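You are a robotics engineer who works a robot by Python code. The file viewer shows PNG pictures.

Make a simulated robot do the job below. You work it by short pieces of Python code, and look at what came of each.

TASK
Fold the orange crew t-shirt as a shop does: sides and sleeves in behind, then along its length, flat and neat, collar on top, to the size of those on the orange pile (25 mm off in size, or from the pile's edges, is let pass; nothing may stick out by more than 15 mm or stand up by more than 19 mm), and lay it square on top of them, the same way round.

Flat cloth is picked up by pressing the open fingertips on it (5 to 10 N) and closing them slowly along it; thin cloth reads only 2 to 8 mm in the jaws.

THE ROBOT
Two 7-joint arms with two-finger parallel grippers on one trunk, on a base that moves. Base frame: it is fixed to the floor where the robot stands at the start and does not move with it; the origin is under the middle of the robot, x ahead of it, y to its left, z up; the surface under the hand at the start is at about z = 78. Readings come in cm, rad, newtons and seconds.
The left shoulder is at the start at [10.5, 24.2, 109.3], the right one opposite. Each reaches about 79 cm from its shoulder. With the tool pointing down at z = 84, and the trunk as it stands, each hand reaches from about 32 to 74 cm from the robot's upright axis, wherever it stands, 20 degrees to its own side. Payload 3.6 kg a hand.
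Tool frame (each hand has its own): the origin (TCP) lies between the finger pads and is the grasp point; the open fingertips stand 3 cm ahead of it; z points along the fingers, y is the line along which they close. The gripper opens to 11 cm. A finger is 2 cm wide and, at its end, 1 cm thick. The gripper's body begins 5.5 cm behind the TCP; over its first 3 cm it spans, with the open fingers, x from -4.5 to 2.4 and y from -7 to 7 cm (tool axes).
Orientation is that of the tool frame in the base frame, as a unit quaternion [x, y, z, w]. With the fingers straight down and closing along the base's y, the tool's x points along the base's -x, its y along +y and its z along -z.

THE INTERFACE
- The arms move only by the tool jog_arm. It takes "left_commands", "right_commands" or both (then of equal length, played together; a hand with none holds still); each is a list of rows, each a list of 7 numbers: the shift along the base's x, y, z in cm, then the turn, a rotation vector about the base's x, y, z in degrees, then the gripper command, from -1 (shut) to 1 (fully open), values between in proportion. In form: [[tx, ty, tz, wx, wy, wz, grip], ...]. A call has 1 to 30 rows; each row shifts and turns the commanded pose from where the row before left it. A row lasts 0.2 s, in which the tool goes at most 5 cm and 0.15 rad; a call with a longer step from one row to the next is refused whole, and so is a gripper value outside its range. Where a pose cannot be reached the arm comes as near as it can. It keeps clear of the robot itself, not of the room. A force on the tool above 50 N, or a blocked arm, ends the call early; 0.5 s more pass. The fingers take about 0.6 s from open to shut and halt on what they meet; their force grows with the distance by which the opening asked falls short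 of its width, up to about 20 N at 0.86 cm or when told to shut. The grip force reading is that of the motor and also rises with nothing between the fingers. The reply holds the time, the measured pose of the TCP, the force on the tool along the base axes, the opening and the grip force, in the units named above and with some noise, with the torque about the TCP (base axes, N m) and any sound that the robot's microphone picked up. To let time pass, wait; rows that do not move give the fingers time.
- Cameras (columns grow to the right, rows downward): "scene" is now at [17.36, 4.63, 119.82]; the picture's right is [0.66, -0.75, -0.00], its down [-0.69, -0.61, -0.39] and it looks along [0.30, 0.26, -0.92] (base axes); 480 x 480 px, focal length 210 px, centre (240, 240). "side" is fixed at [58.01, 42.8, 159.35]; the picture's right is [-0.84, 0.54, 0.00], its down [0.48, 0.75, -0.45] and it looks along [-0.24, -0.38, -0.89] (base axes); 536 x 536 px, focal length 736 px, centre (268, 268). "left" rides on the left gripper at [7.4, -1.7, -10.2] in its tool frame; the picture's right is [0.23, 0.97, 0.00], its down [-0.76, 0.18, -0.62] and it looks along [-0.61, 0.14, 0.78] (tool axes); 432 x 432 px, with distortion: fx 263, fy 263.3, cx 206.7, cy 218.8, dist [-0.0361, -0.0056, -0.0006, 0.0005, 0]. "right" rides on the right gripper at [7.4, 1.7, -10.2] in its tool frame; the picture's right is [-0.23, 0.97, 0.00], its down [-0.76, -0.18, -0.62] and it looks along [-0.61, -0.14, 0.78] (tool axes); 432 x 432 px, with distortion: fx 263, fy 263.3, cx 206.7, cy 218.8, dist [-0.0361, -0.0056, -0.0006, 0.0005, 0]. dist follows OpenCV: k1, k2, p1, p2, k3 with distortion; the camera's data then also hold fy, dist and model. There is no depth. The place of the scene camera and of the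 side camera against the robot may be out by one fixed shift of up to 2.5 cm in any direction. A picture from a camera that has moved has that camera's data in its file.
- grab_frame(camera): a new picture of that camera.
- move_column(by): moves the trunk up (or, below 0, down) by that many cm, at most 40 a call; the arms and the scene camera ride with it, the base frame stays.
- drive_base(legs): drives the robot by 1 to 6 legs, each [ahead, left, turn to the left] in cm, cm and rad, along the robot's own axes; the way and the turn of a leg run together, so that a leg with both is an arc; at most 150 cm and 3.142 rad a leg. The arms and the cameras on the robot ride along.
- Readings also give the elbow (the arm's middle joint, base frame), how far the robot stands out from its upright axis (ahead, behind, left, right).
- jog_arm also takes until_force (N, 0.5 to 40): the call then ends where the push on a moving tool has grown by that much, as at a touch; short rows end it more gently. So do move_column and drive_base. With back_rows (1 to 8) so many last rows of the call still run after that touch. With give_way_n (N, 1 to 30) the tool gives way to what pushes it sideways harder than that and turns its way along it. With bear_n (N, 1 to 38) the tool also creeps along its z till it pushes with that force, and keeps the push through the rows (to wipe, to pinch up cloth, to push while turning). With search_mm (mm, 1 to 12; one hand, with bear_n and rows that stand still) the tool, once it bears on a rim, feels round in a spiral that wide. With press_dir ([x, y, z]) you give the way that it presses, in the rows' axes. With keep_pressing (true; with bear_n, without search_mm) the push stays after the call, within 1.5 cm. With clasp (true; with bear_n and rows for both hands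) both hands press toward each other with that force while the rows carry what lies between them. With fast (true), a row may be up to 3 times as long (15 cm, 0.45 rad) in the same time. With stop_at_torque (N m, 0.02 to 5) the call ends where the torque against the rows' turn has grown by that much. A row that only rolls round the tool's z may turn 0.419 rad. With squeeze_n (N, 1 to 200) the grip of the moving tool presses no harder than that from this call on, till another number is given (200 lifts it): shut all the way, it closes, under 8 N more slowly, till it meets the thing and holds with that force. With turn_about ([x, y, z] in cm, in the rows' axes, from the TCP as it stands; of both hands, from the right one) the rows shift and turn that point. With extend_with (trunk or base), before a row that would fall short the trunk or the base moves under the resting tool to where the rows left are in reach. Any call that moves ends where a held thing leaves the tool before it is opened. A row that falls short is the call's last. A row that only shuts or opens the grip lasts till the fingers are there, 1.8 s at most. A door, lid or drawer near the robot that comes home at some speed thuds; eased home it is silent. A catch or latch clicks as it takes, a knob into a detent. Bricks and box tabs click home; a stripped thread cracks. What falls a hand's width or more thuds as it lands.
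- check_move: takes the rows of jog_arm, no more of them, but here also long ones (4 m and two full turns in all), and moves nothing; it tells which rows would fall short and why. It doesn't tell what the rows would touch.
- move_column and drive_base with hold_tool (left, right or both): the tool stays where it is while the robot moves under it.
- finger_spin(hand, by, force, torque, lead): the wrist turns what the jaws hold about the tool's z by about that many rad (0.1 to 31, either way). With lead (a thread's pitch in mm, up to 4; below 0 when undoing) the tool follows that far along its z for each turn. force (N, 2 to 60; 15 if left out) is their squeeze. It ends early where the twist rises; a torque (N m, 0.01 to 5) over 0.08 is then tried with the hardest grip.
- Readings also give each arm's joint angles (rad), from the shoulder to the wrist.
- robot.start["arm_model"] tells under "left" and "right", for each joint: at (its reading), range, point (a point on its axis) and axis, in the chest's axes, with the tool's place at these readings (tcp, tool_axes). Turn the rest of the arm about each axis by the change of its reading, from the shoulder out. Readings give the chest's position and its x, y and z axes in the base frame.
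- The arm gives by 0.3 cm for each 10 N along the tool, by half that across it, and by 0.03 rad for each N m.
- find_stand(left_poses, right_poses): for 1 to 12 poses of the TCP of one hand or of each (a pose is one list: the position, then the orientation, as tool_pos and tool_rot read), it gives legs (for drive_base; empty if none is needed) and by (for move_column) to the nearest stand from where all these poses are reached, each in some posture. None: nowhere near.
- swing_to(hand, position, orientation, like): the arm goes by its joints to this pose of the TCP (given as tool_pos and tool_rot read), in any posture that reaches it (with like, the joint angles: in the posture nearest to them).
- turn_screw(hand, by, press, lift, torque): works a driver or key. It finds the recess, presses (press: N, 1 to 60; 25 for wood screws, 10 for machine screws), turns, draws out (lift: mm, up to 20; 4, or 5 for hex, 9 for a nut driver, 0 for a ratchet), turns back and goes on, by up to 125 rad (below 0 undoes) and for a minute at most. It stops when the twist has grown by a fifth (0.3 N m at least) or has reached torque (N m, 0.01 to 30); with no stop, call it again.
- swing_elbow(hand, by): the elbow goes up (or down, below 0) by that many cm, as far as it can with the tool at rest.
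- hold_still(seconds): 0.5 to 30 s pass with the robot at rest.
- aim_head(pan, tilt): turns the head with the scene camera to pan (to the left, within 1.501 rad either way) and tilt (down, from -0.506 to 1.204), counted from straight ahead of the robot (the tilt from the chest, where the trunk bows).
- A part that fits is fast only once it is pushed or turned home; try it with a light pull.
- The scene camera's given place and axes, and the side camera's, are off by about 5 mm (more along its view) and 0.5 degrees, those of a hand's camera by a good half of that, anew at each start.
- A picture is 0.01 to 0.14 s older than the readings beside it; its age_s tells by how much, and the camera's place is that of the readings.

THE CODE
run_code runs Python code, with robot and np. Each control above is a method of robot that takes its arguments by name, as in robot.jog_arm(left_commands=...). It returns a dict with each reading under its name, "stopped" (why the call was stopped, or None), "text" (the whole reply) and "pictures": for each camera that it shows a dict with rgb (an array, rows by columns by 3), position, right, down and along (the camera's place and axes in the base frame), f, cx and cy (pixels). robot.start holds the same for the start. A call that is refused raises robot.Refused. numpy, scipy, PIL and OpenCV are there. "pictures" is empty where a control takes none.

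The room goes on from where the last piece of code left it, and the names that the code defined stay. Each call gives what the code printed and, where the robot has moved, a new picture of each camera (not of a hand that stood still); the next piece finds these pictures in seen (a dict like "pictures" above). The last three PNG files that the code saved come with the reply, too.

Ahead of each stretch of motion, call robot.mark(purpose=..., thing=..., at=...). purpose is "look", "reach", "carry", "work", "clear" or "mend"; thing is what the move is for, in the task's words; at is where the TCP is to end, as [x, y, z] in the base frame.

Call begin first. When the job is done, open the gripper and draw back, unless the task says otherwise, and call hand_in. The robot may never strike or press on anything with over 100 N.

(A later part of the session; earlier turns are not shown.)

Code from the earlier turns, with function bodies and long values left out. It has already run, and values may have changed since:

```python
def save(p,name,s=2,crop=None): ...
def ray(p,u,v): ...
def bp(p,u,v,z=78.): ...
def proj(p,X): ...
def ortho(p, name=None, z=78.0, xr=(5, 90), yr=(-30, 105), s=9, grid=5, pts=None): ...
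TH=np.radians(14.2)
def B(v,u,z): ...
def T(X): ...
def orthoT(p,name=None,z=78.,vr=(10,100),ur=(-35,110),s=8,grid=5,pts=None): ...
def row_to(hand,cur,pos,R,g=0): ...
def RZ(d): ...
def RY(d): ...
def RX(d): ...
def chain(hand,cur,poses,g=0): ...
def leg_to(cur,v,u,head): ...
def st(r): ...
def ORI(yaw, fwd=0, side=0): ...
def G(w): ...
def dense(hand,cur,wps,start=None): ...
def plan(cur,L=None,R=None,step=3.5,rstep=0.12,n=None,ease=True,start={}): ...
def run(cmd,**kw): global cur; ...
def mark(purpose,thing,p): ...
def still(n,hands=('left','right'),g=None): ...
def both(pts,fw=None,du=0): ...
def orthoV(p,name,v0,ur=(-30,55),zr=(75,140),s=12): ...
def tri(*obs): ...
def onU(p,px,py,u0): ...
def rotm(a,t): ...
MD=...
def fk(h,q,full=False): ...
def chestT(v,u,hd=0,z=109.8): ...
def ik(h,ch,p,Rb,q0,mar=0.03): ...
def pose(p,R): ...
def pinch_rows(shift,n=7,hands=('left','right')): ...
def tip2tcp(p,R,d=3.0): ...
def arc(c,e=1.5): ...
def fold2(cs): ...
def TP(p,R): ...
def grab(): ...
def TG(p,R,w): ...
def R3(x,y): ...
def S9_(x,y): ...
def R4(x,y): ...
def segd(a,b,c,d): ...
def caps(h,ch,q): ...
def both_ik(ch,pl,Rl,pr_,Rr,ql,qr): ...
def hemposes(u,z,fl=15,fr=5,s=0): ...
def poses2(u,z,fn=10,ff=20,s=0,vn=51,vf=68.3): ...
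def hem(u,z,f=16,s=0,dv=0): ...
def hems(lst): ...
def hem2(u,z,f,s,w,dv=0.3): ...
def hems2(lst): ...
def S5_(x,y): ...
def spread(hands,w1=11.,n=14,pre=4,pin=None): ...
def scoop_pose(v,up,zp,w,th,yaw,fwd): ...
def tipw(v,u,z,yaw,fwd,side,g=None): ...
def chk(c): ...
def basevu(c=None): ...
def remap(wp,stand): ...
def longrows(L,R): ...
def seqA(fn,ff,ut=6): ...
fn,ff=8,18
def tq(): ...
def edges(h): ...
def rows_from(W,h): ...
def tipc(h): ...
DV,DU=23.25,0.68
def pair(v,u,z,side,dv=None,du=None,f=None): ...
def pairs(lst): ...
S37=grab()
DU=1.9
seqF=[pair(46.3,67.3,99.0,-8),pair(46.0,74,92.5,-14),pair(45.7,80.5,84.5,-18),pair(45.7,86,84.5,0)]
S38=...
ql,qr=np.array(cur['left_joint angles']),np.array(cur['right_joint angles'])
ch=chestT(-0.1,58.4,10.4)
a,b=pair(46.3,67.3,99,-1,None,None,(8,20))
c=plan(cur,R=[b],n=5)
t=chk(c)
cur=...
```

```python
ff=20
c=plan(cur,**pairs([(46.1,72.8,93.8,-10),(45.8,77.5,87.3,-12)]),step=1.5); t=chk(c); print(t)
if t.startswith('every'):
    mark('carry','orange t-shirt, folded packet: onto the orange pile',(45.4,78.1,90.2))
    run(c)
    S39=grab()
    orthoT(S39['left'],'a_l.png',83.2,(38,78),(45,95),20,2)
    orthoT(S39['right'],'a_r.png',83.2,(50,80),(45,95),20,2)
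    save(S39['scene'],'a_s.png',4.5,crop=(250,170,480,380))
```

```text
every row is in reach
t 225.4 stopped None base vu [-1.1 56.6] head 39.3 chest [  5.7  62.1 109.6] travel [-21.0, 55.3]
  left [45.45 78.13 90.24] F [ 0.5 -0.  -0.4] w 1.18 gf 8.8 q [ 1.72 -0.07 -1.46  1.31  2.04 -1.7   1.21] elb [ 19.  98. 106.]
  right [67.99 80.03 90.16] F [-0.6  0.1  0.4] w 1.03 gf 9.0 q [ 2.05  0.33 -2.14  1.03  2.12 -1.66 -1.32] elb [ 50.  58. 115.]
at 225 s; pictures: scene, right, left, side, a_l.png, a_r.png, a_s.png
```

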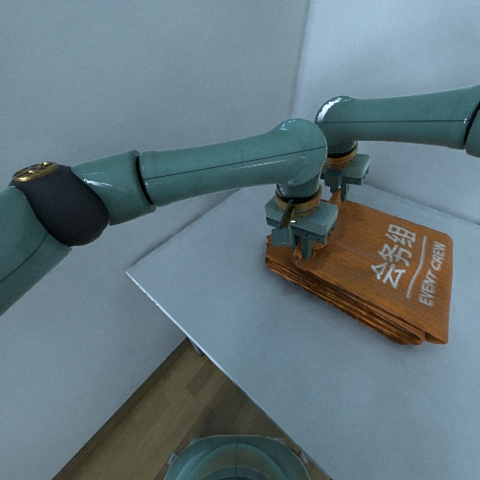

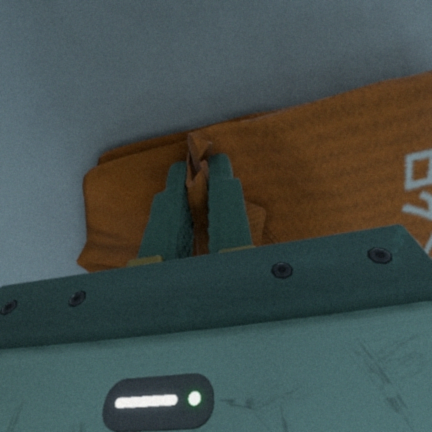

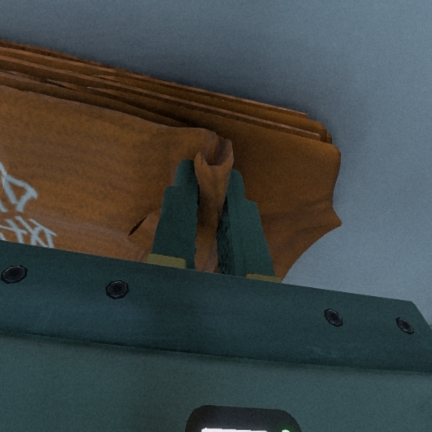

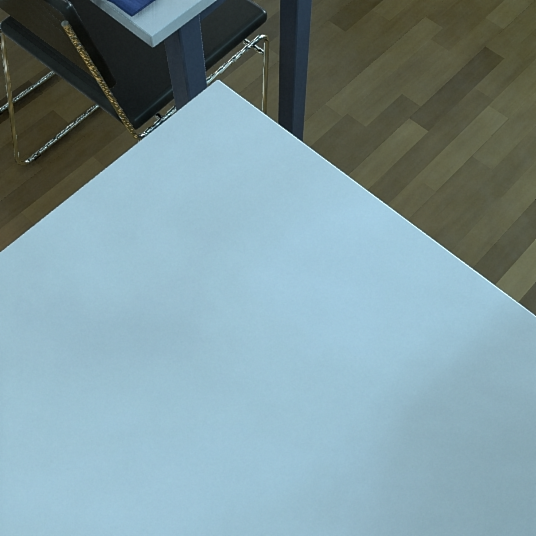

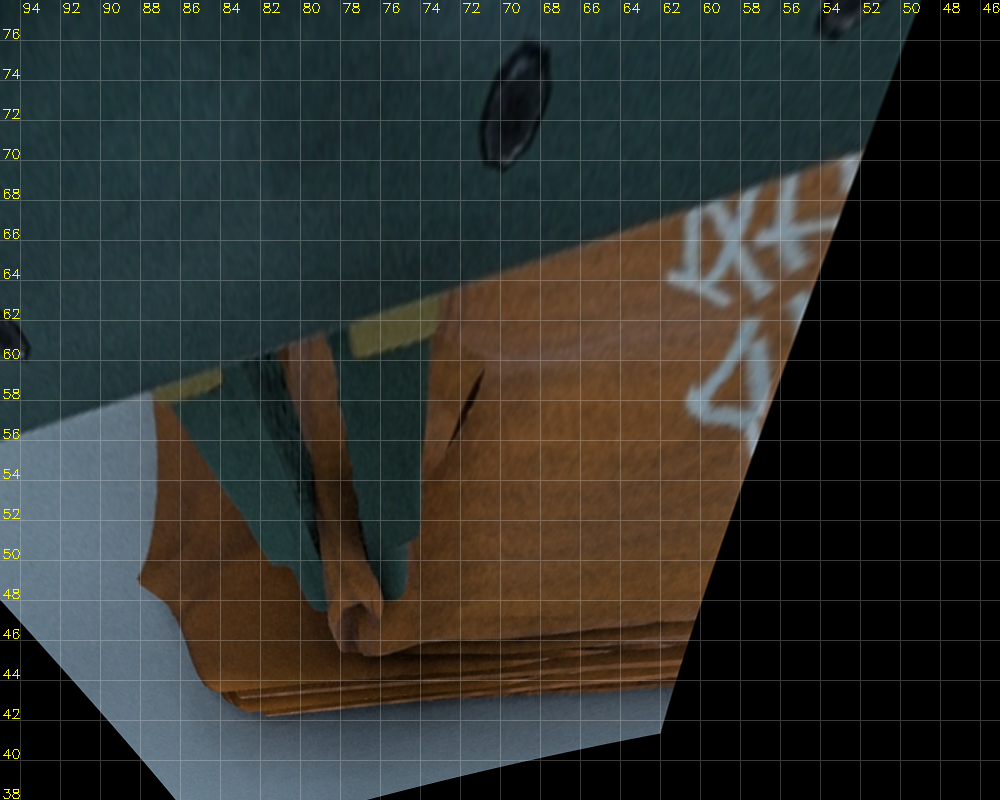

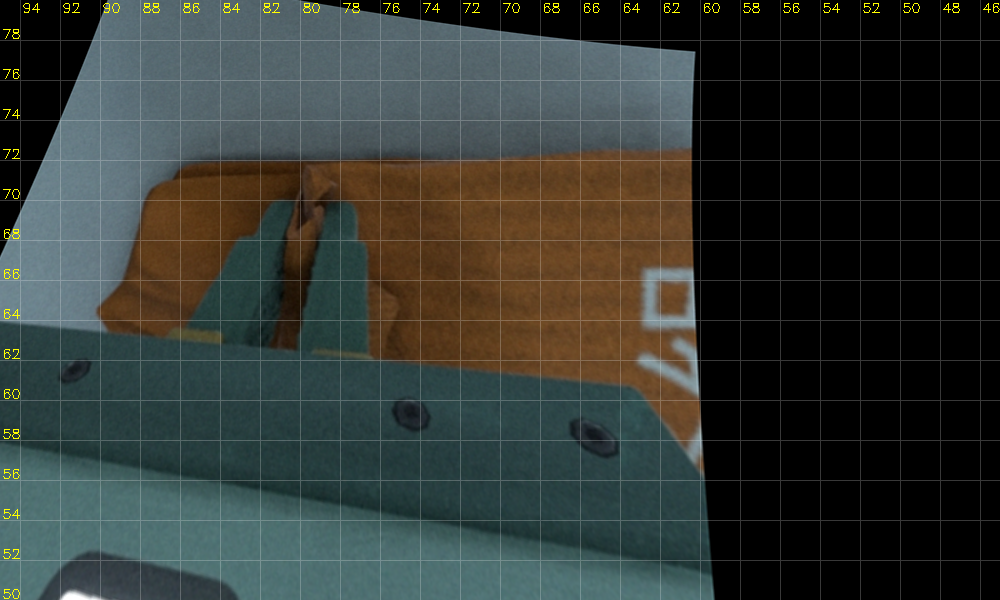

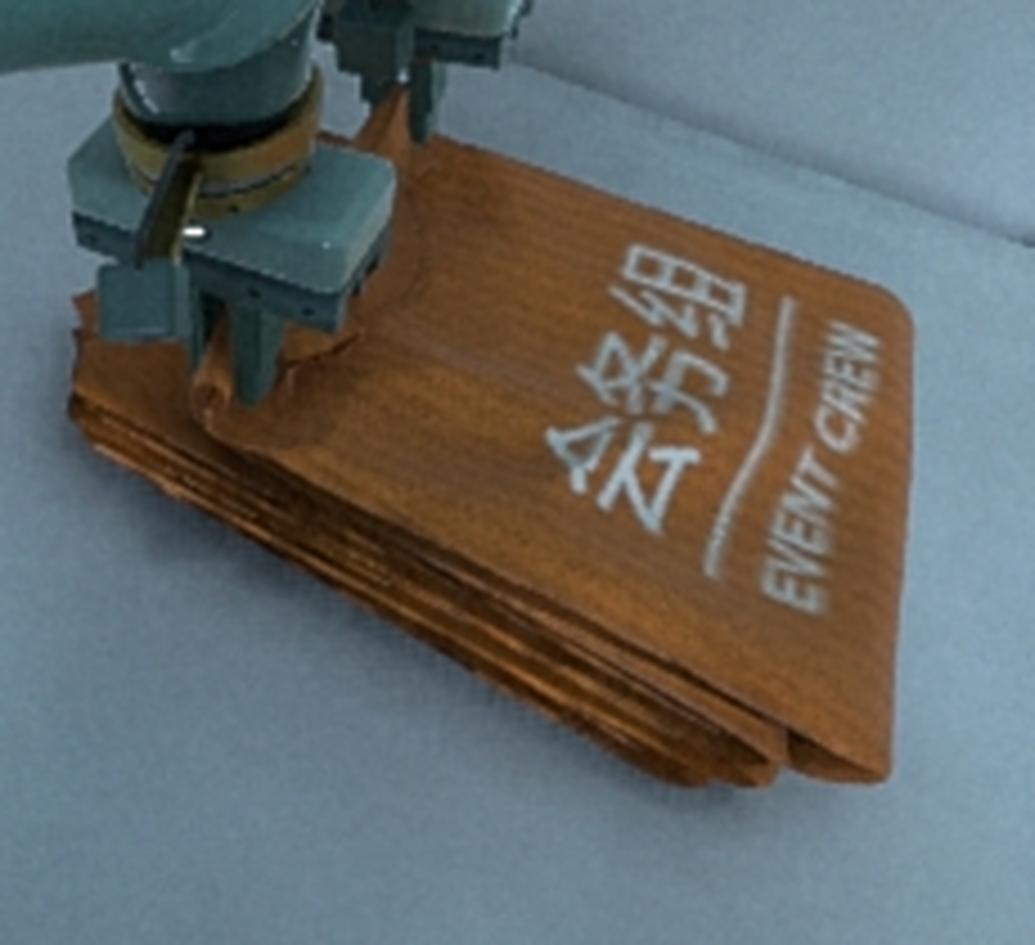

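```python
def px_from_ortho(p,v,u,z):
    return proj(p,B(v,u,z))
# near collar tip of the pile, two left views
print('near tip LL',tri((S37['left'],938/2.4,324/2.4),(S38['left'],956/2.4,404/2.4),(S39['left'],342,224)))
print('far tip RR',tri((S37['right'],121/2.4,487/2.4),(S38['right'],102/2.4,556/2.4),(S39['right'],77,262)))
orthoT(S39['scene'],'a_s.png',84.5,(38,78),(45,95),20,2)
save(S39['left'],'a_left.png',2.4)
save(S39['scene'],'a_s2.png',10,crop=(380,280,470,360))
```

```text
near tip LL (array([49.61, 88.64, 82.03]), array([0.36, 0.14, 0.23]))
far tip RR (array([64.62, 90.03, 83.18]), array([0.18, 0.07, 0.18]))
at 225 s; pictures: a_s.png, a_left.png, a_s2.png
```

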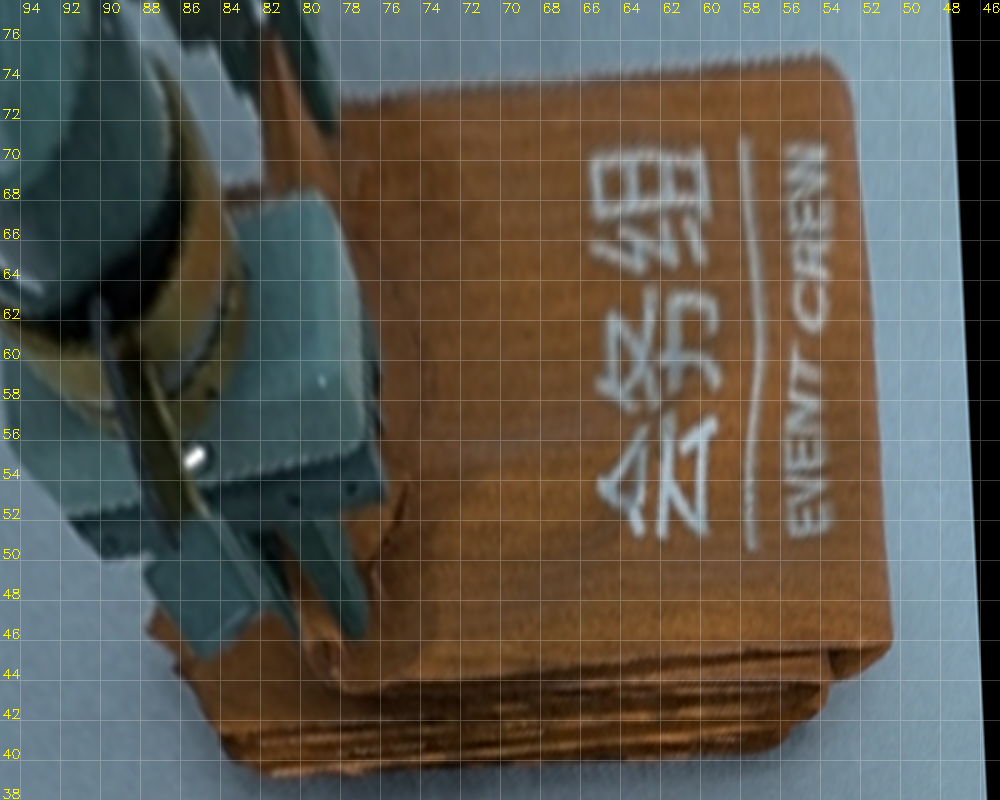

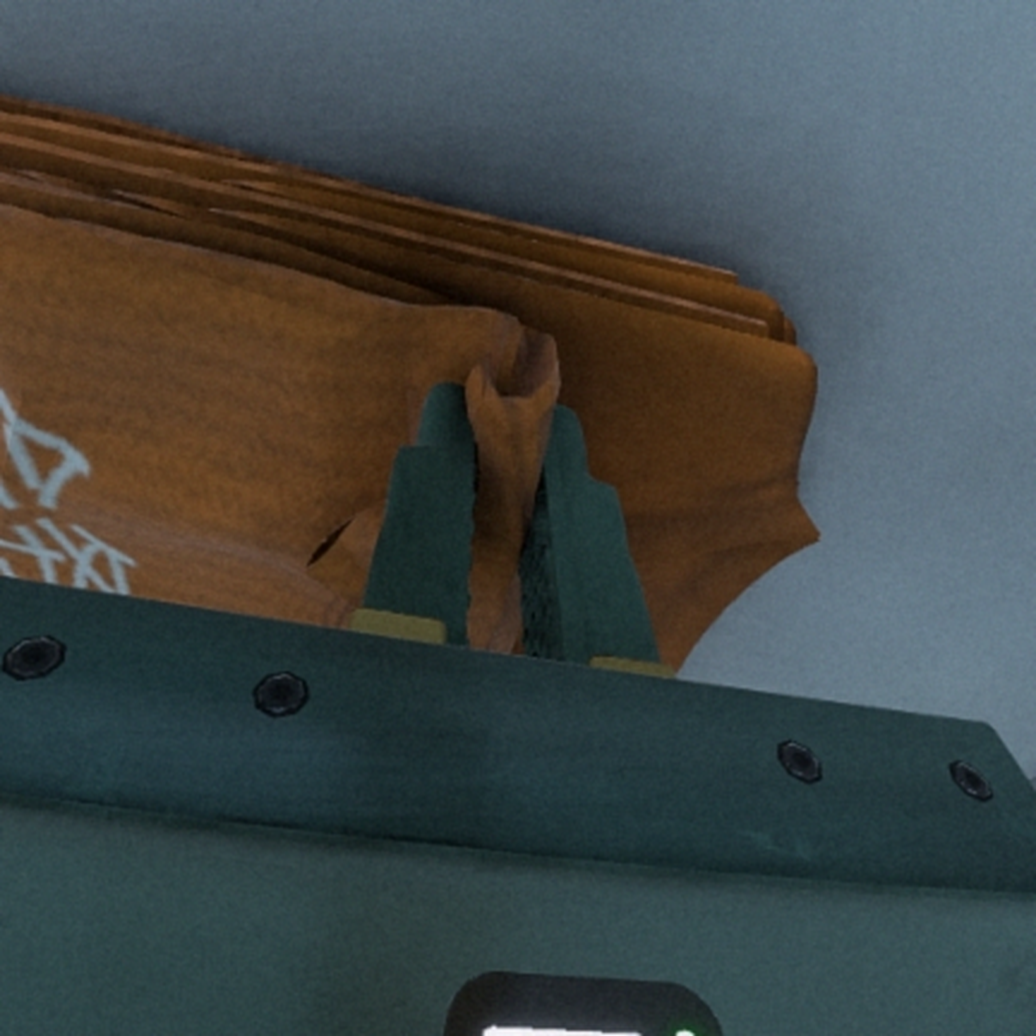

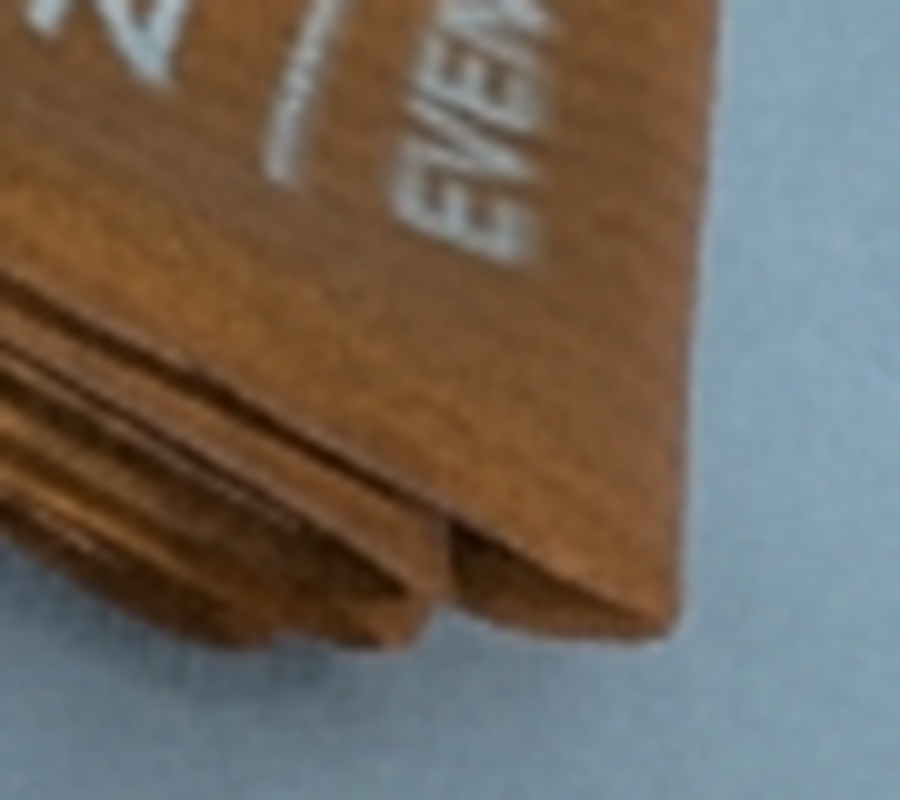

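```python
def outer_pose(v,um,zm,w,th,yaw,fwd):
    # pose by the inner edge of the -u finger
    R=ORI(yaw,fwd,th); y=T(R.apply([0,1,0])); y=y*np.sign(y[1])
    return (tip2tcp(np.array([v,um,zm])+y*w/2,R),R,G(w))
edges('left'); edges('right')
c=plan(cur,**pairs([(45.7,78.0,85.7,-10)]),n=4); t=chk(c); print(t)
if t.startswith('every'):
    mark('carry','orange t-shirt, folded packet: onto the orange pile',(45.3,78.5,88.6))
    run(c); tq()
    mark('clear','orange t-shirt, collar end',(45.3,81.2,89))
    ws=np.linspace(1.2,8,9); ths=np.linspace(-10,4,9); c={}
    for h,v,u0,yaw,f in (('left',45.7,77.4,0,fn),('right',45.7+DV,77.4+DU,180,ff)):
        W=[outer_pose(v,u0,85.8,w,th,yaw,f) for w,th in zip(ws,ths)]
        c[h+'_commands']=rows_from(W,h)
    t=chk(c); print(t)
    if t.startswith('every'):
        run(c); tq(); edges('left'); edges('right')
    S40=grab(); save(S40['left'],'a_left.png',2.4); save(S40['right'],'a_right.png',2.4); save(S40['scene'],'a_s.png',4.5,crop=(250,170,480,380))
```

```text
left inner [45.86 78.07 87.21] outer in [45.87 76.92 87.46] outer out [45.87 75.94 87.67] th -12.2
right inner [69.03 79.95 87.3 ] outer in [69.03 78.94 87.51] outer out [69.03 77.96 87.72] th -12.0
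every row is in reach
t 226.8 stopped None base vu [-1.1 56.6] head 39.3 chest [  5.6  62.1 109.6] travel [-21.0, 55.3]
  left [45.19 78.43 88.74] F [0.4 0.2 4.5] w 1.25 gf 10.5 q [ 1.7  -0.06 -1.48  1.33  1.99 -1.69  1.22] elb [ 18.  98. 106.]
  right [67.92 80.3  88.8 ] F [-0.3 -0.3  5.3] w 1.1 gf 10.3 q [ 2.02  0.34 -2.13  1.04  2.09 -1.61 -1.32] elb [ 51.  58. 114.]
left F [0.36 0.22 4.5 ] tq [-0.129 -0.06   0.04 ]
right F [-0.29 -0.34  5.3 ] tq [-0.145  0.037 -0.01 ]
every row is in reach
t 228.8 stopped None base vu [-1.1 56.6] head 39.3 chest [  5.7  62.1 109.6] travel [-21.0, 55.3]
  left [45.26 81.16 89.03] F [-0.2 -0.3  0.2] w 8.06 gf 0.3 q [ 1.79 -0.1  -1.59  1.32  1.97 -1.81  1.3 ] elb [ 19.  97. 108.]
  right [68.01 83.03 88.99] F [-0.4  0.4  0.2] w 8.02 gf 0.1 q [ 2.01  0.42 -2.05  1.13  1.96 -1.38 -1.31] elb [ 52.  55. 114.]
left F [-0.17 -0.27  0.2 ] tq [ 0.002 -0.032  0.   ]
right F [-0.41  0.41  0.2 ] tq [-0.104 -0.046 -0.04 ]
left inner [45.69 85.38 86.35] outer in [45.66 77.34 85.78] outer out [45.66 76.35 85.71] th 4.0
right inner [69.06 87.22 86.45] outer in [69.01 79.22 85.91] outer out [69.   78.22 85.84] th 3.9
at 229 s; pictures: scene, right, left, side, a_left.png, a_right.png, a_s.png
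```

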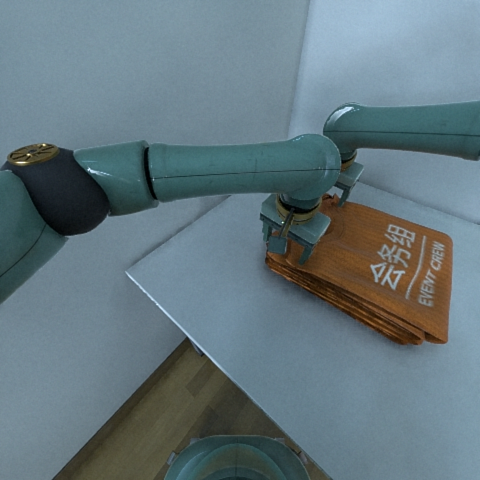

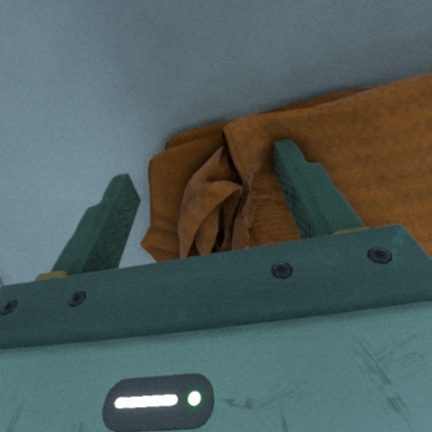

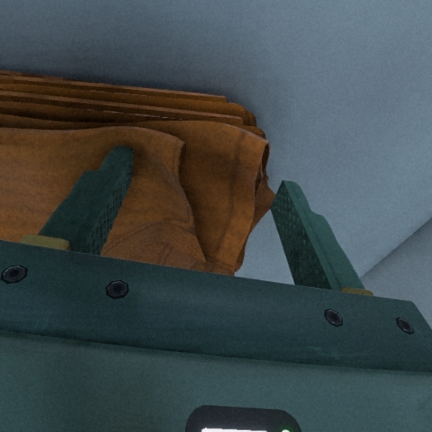

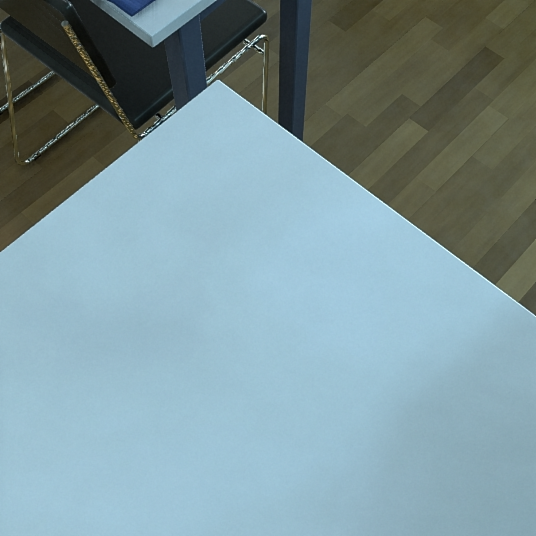

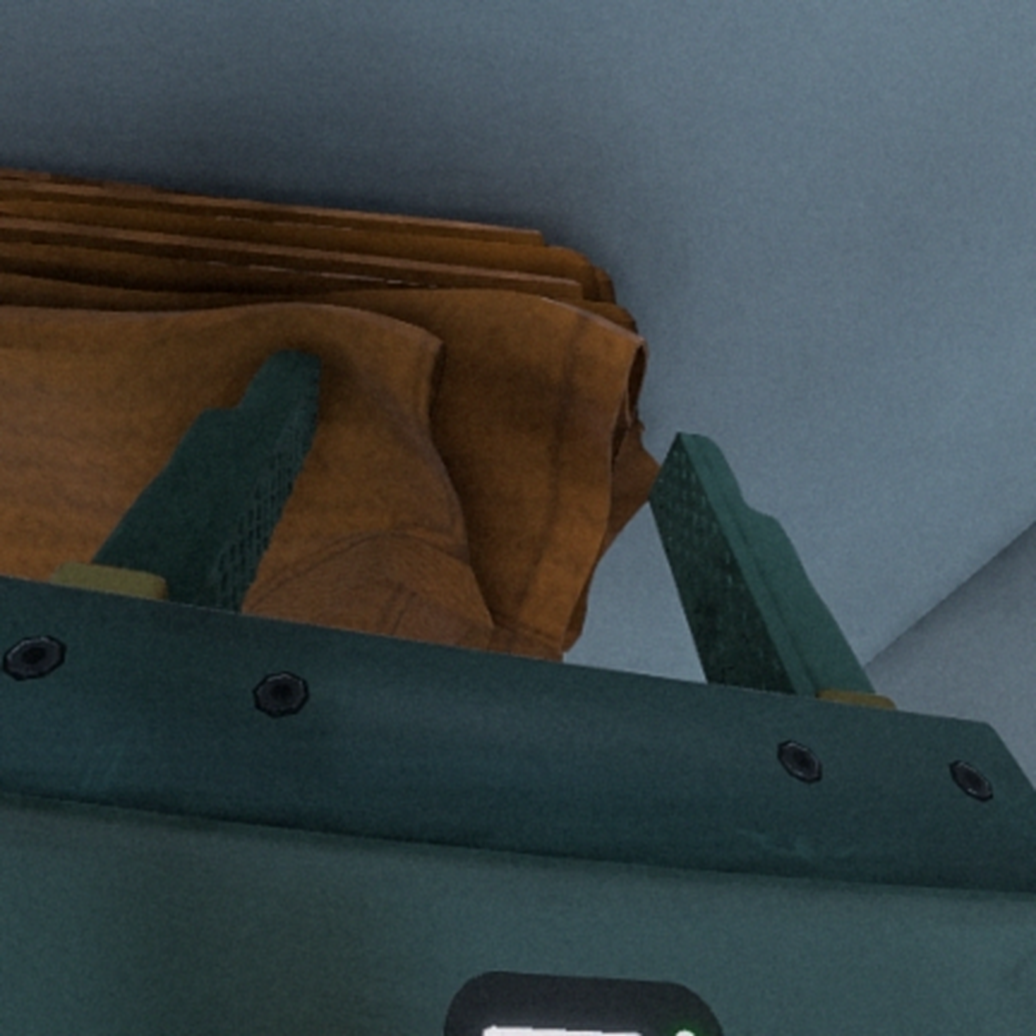

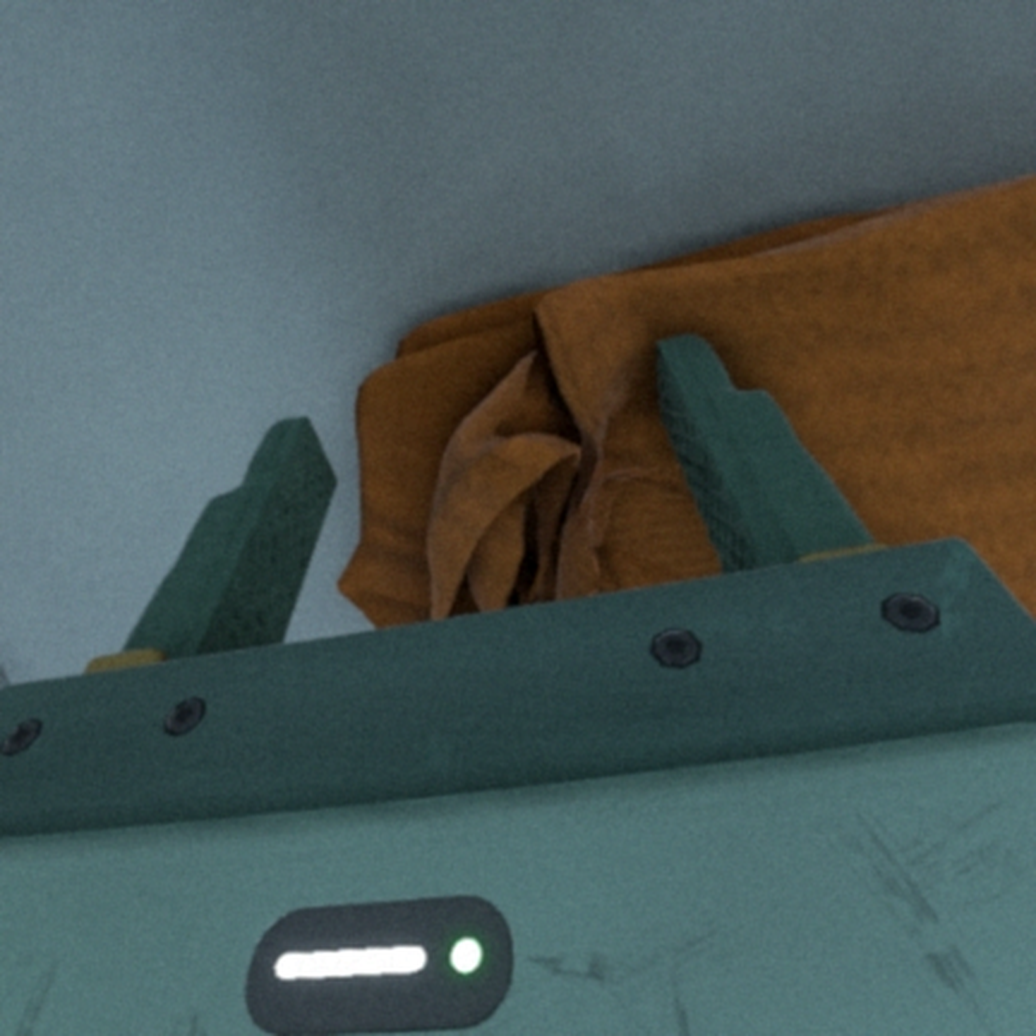

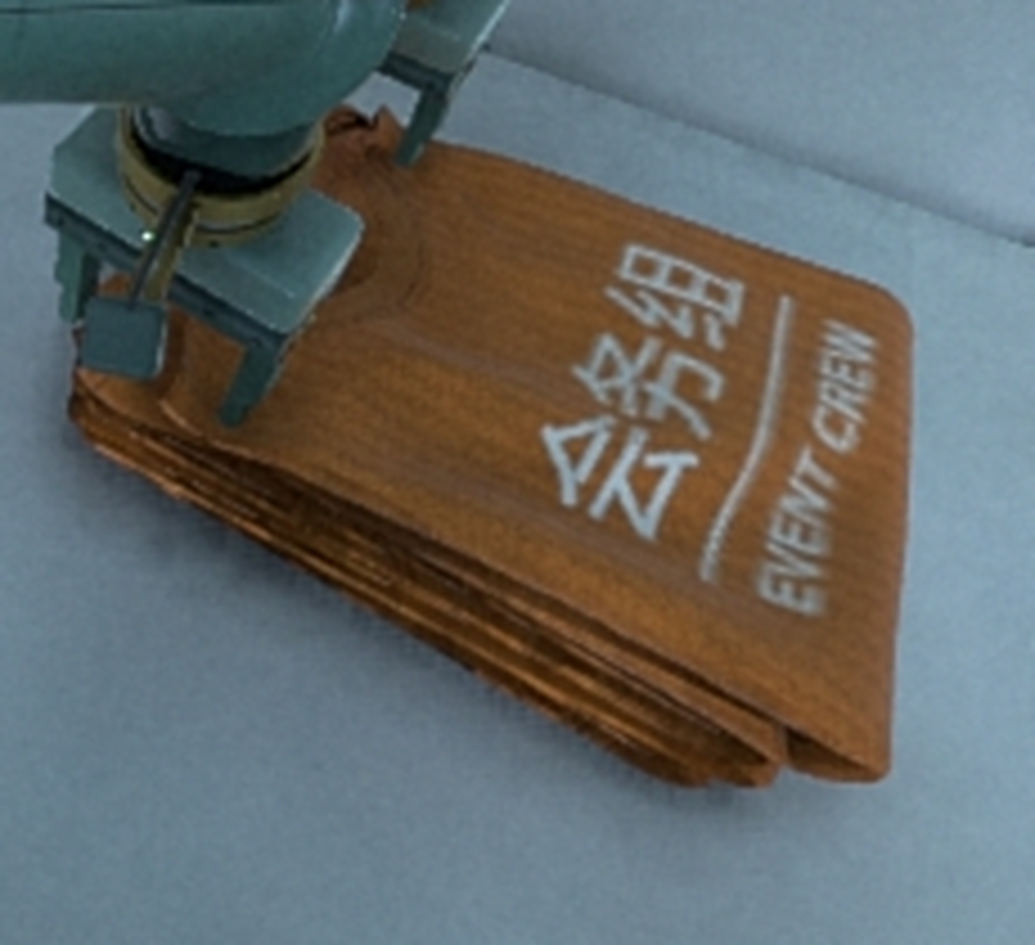

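```python
orthoT(S40['left'],'a_l.png',85.5,(40,58),(70,94),40,2)
orthoT(S40['right'],'a_r.png',85.8,(60,76),(70,94),40,2)
save(S40['scene'],'a_s.png',14,crop=(305,175,375,235))
for nm,(a,b) in {'hem corner':(580,450),'sh corner':(536,308),'curl edge':(535,352),'collar':(605,475)}.items():
    print(nm,[T(bp(S40['right'],a/2.4,b/2.4,z)).round(1).tolist() for z in (85.5,87,88.5)])
    print('   scene px',[np.round(proj(S40['scene'],bp(S40['right'],a/2.4,b/2.4,z)-B(1.2,0.9,0)),1).tolist() for z in (85.5,87,88.5)])
for h,(um) in (('right',0),):
    print('finger tip in scene',proj(S40['scene'],B(69.0,78.7,85.87)), proj(S40['scene'],B(45.66,76.85,85.75)))
```

```text
hem corner [[68.0, 81.5, 85.5], [68.3, 81.4, 87.0], [68.6, 81.3, 88.5]]
   scene px [[329.9, 203.3], [332.5, 198.5], [335.2, 193.4]]
sh corner [[71.5, 81.9, 85.5], [71.5, 81.7, 87.0], [71.5, 81.6, 88.5]]
   scene px [[333.8, 196.7], [336.0, 192.5], [338.4, 188.1]]
curl edge [[70.5, 82.1, 85.5], [70.6, 81.9, 87.0], [70.7, 81.8, 88.5]]
   scene px [[331.6, 198.0], [334.0, 193.7], [336.6, 189.2]]
collar [[67.2, 81.0, 85.5], [67.6, 80.9, 87.0], [68.0, 80.9, 88.5]]
   scene px [[330.5, 205.4], [333.1, 200.4], [335.8, 195.1]]
finger tip in scene (array(340.20548912), array(200.99457448)) (array(305.56145422), array(257.57406923))
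at 229 s; pictures: a_l.png, a_r.png, a_s.png
```

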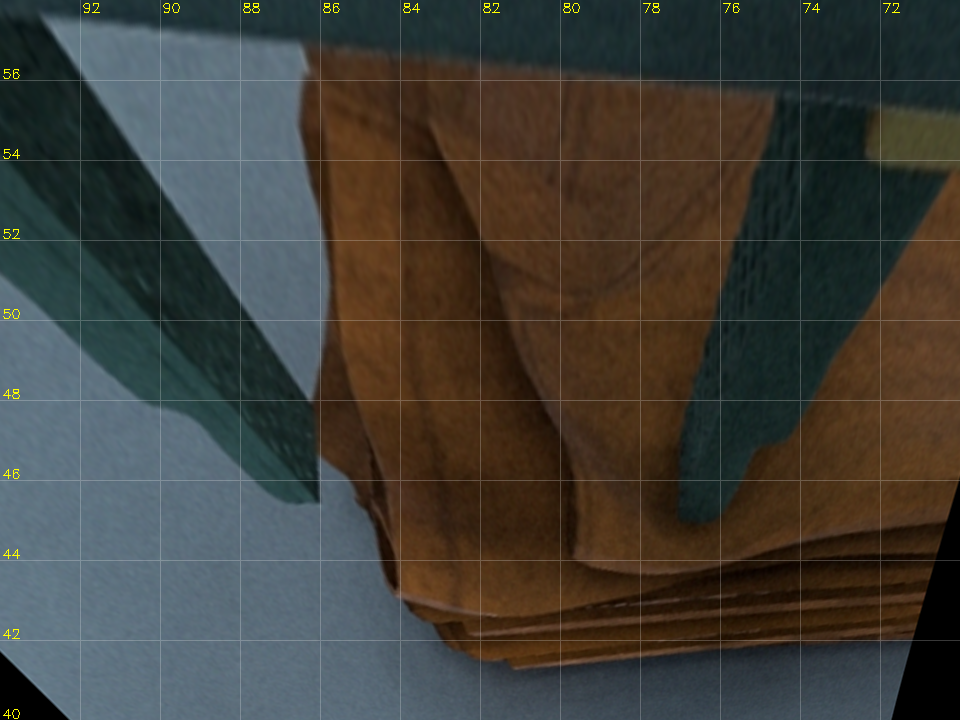

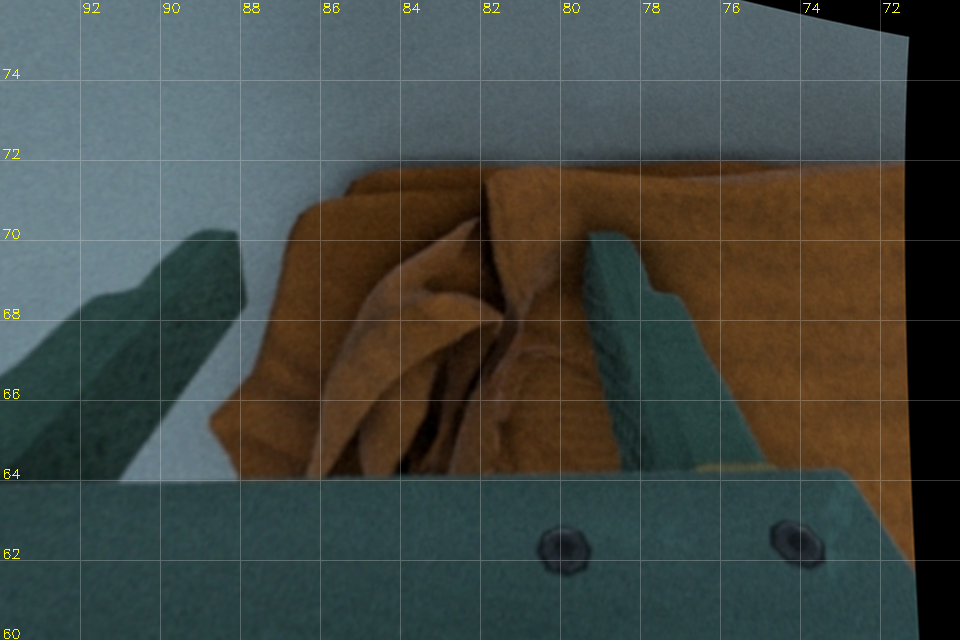

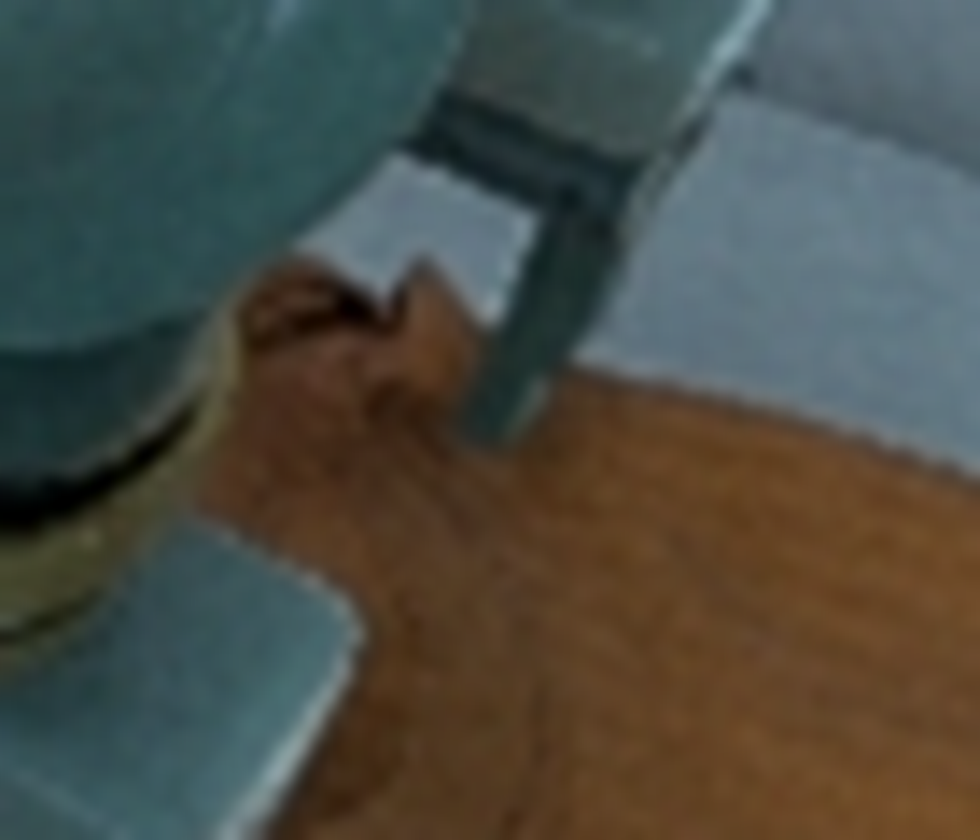

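```python
mark('work','orange t-shirt: smooth the far hem corner',(68.2,78.2,88.6))
L=[outer_pose(45.6,76.9,87.2,8,3,0,fn),outer_pose(45.5,76.1,87.4,5.4,-1,0,fn),outer_pose(45.5,76.0,86.6,5.2,-3.5,0,fn),outer_pose(45.5,76.0,85.9,5.2,-4,0,fn)]
R=[outer_pose(69.0,78.6,88.7,8,4,180,ff),outer_pose(69.1,77.8,89.2,2.2,3,180,ff),outer_pose(69.2,77.5,87.6,1.3,2,180,ff),outer_pose(69.2,77.5,86.0,1.3,2,180,ff)]
c=plan(cur,L=L,R=R,n=12); t=chk(c); print(t)
if t.startswith('every'):
    run(c); tq()
    run(still(5),bear_n=4); tq(); edges('left'); edges('right')
    S41=grab(); save(S41['left'],'a_left.png',2.4); save(S41['right'],'a_right.png',2.4)
```

```text
every row is in reach
t 231.7 stopped None base vu [-1.1 56.6] head 39.3 chest [  5.6  62.1 109.7] travel [-21.0, 55.3]
  left [45.03 78.83 88.66] F [-0.4  0.2  0. ] w 5.24 gf 0.1 q [ 1.74 -0.09 -1.54  1.34  1.98 -1.74  1.27] elb [ 19.  97. 107.]
  right [68.11 78.12 88.87] F [-0.3  0.8  0.9] w 2.74 gf 0.1 q [ 2.06  0.56 -2.09  1.31  1.92 -1.38 -1.28] elb [ 53.  51. 115.]
left F [-0.36  0.2   0.  ] tq [-0.032 -0.044  0.   ]
right F [-0.31  0.8   0.9 ] tq [-0.119 -0.021 -0.04 ]
t 233.1 stopped None base vu [-1.1 56.6] head 39.3 chest [  5.6  62.1 109.7] travel [-21.0, 55.3]
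  left [45.13 78.76 88.02] F [-0.4  0.3  2.2] w 5.24 gf 0.2 q [ 1.73 -0.1  -1.54  1.33  1.96 -1.73  1.26] elb [ 19.  97. 107.]
  right [68.21 78.12 88.52] F [-0.9  0.   1.9] w 1.29 gf 0.5 q [ 2.05  0.56 -2.09  1.31  1.91 -1.37 -1.28] elb [ 53.  51. 114.]
left F [-0.44  0.32  2.2 ] tq [ 0.005 -0.022  0.   ]
right F [-0.92  0.03  1.9 ] tq [-0.085  0.032 -0.02 ]
left inner [45.55 81.17 84.88] outer in [45.54 75.94 85.23] outer out [45.54 74.94 85.3 ] th -3.9
right inner [69.22 78.88 85.73] outer in [69.23 77.59 85.67] outer out [69.23 76.59 85.63] th 2.3
at 233 s; pictures: scene, right, left, side, a_left.png, a_right.png
```

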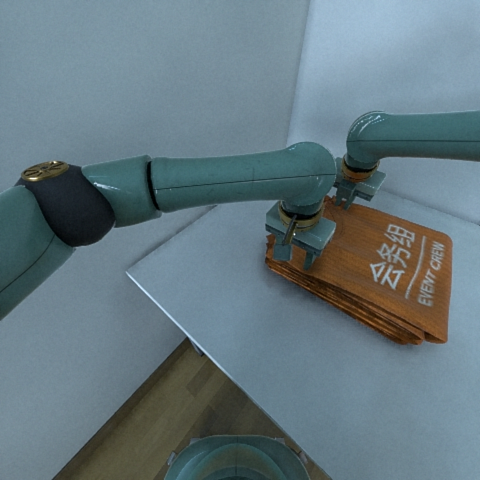

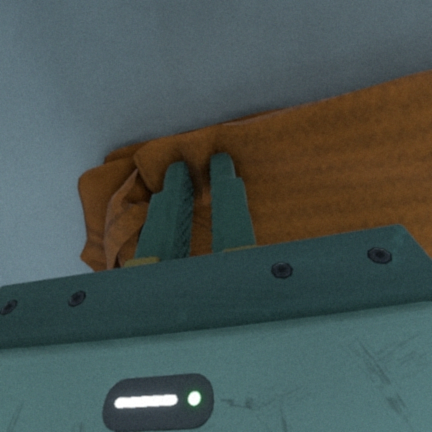

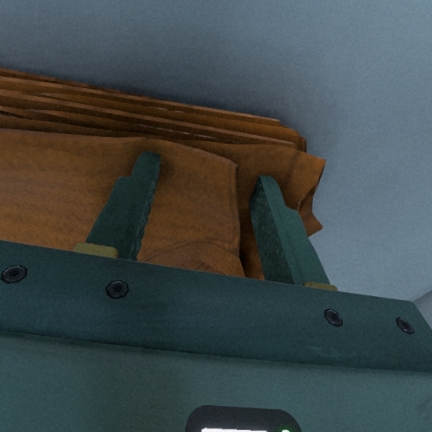

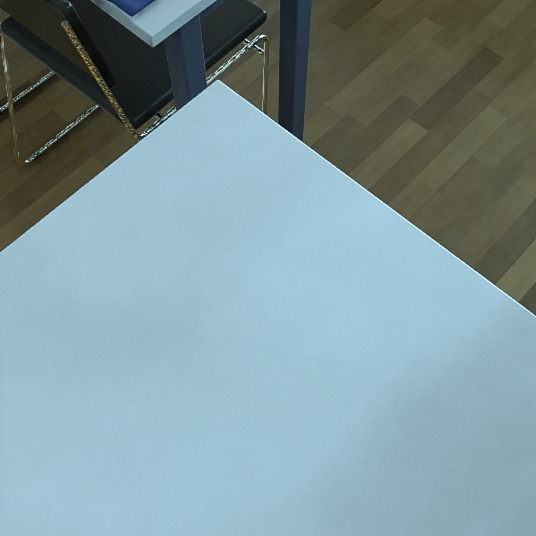

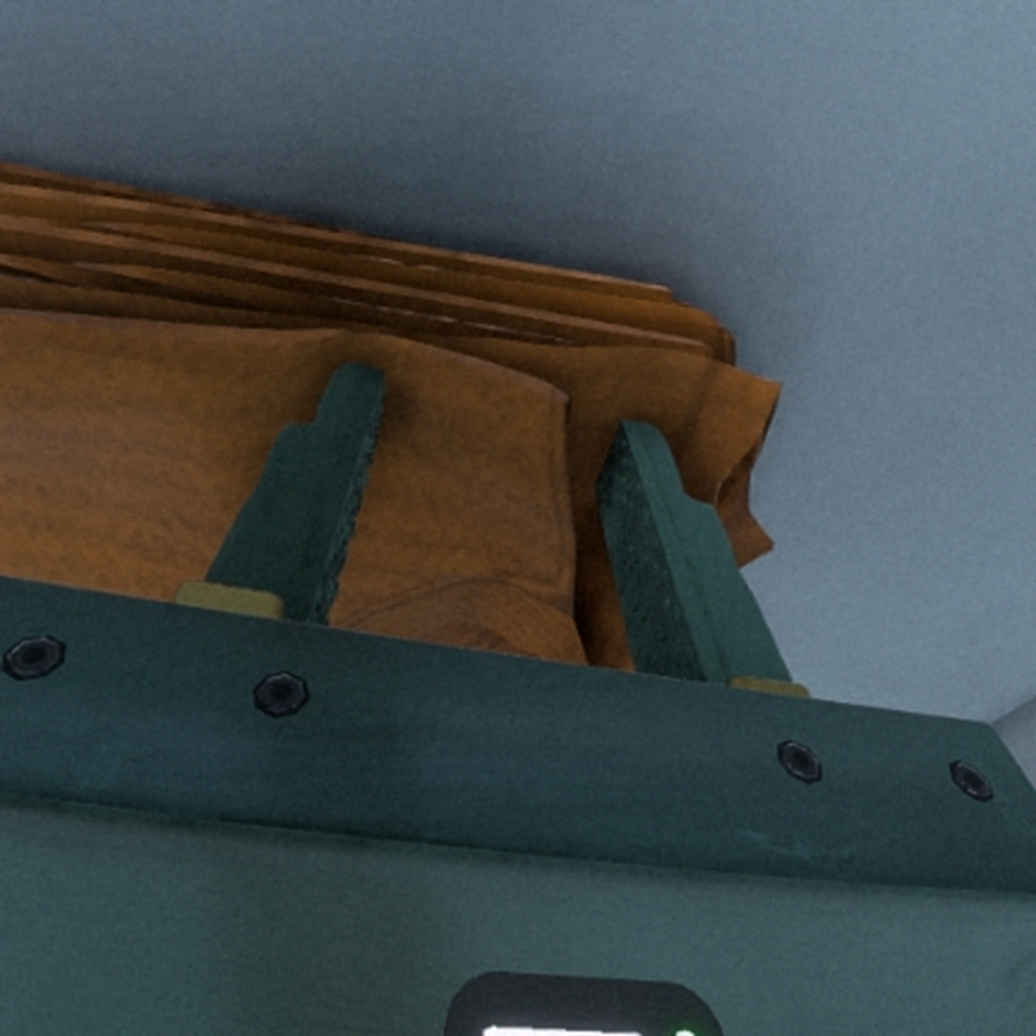

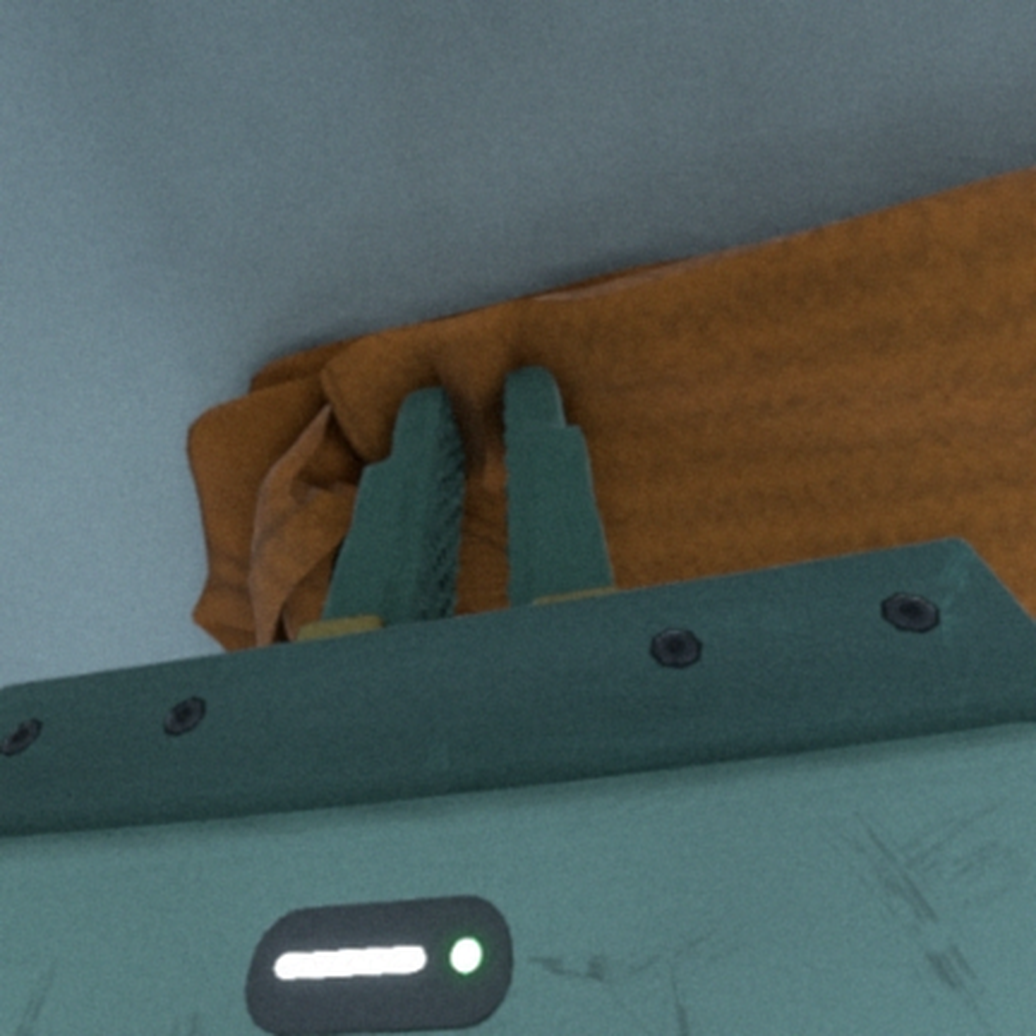

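```python
ws=np.linspace(1.3,10.8,14); ths=np.interp(ws,[1.3,4.5,10.8],[2.3,2.0,-1.2])
W=[outer_pose(69.2,77.6,85.6,w,th,180,ff) for w,th in zip(ws,ths)]
c={'right_commands':still(3,('right',))['right_commands']+rows_from(W,'right')+[[0,0,0,0,0,0,G(10.8)]]}
t=chk(c); print(t)
if t.startswith('every'):
    mark('work','orange t-shirt: smooth the far hem corner',(68.2,83.0,88.3))
    run(c,bear_n=4.5); tq(); edges('left'); edges('right')
    S42=grab(); save(S42['right'],'a_right.png',2.4); orthoT(S42['right'],'a_r.png',85.2,(60,76),(70,94),40,2); save(S42['scene'],'a_s.png',4.5,crop=(250,170,480,380))
```

```text
every row is in reach
t 237.0 stopped None base vu [-1.1 56.6] head 39.3 chest [  5.6  62.1 109.7] travel [-21.0, 55.3]
  left [45.14 78.77 88.05] F [-0.3 -0.1  1.7] w 5.24 gf 0.1 q [ 1.73 -0.1  -1.54  1.32  1.97 -1.73  1.26] elb [ 19.  97. 107.]
  right [68.43 82.93 87.99] F [-0.7 -1.4  2.7] w 10.83 gf 1.1 q [ 1.97  0.35 -2.05  1.    2.   -1.48 -1.35] elb [ 51.  58. 113.]
left F [-0.34 -0.12  1.7 ] tq [-0.002  0.032  0.   ]
right F [-0.66 -1.38  2.7 ] tq [-0.301 -0.006 -0.06 ]
left inner [45.56 81.19 84.91] outer in [45.56 75.96 85.26] outer out [45.56 74.97 85.32] th -3.8
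right inner [69.45 88.24 84.99] outer in [69.46 77.42 85.35] outer out [69.46 76.42 85.39] th -1.9
at 237 s; pictures: scene, right, side, a_right.png, a_r.png, a_s.png
```

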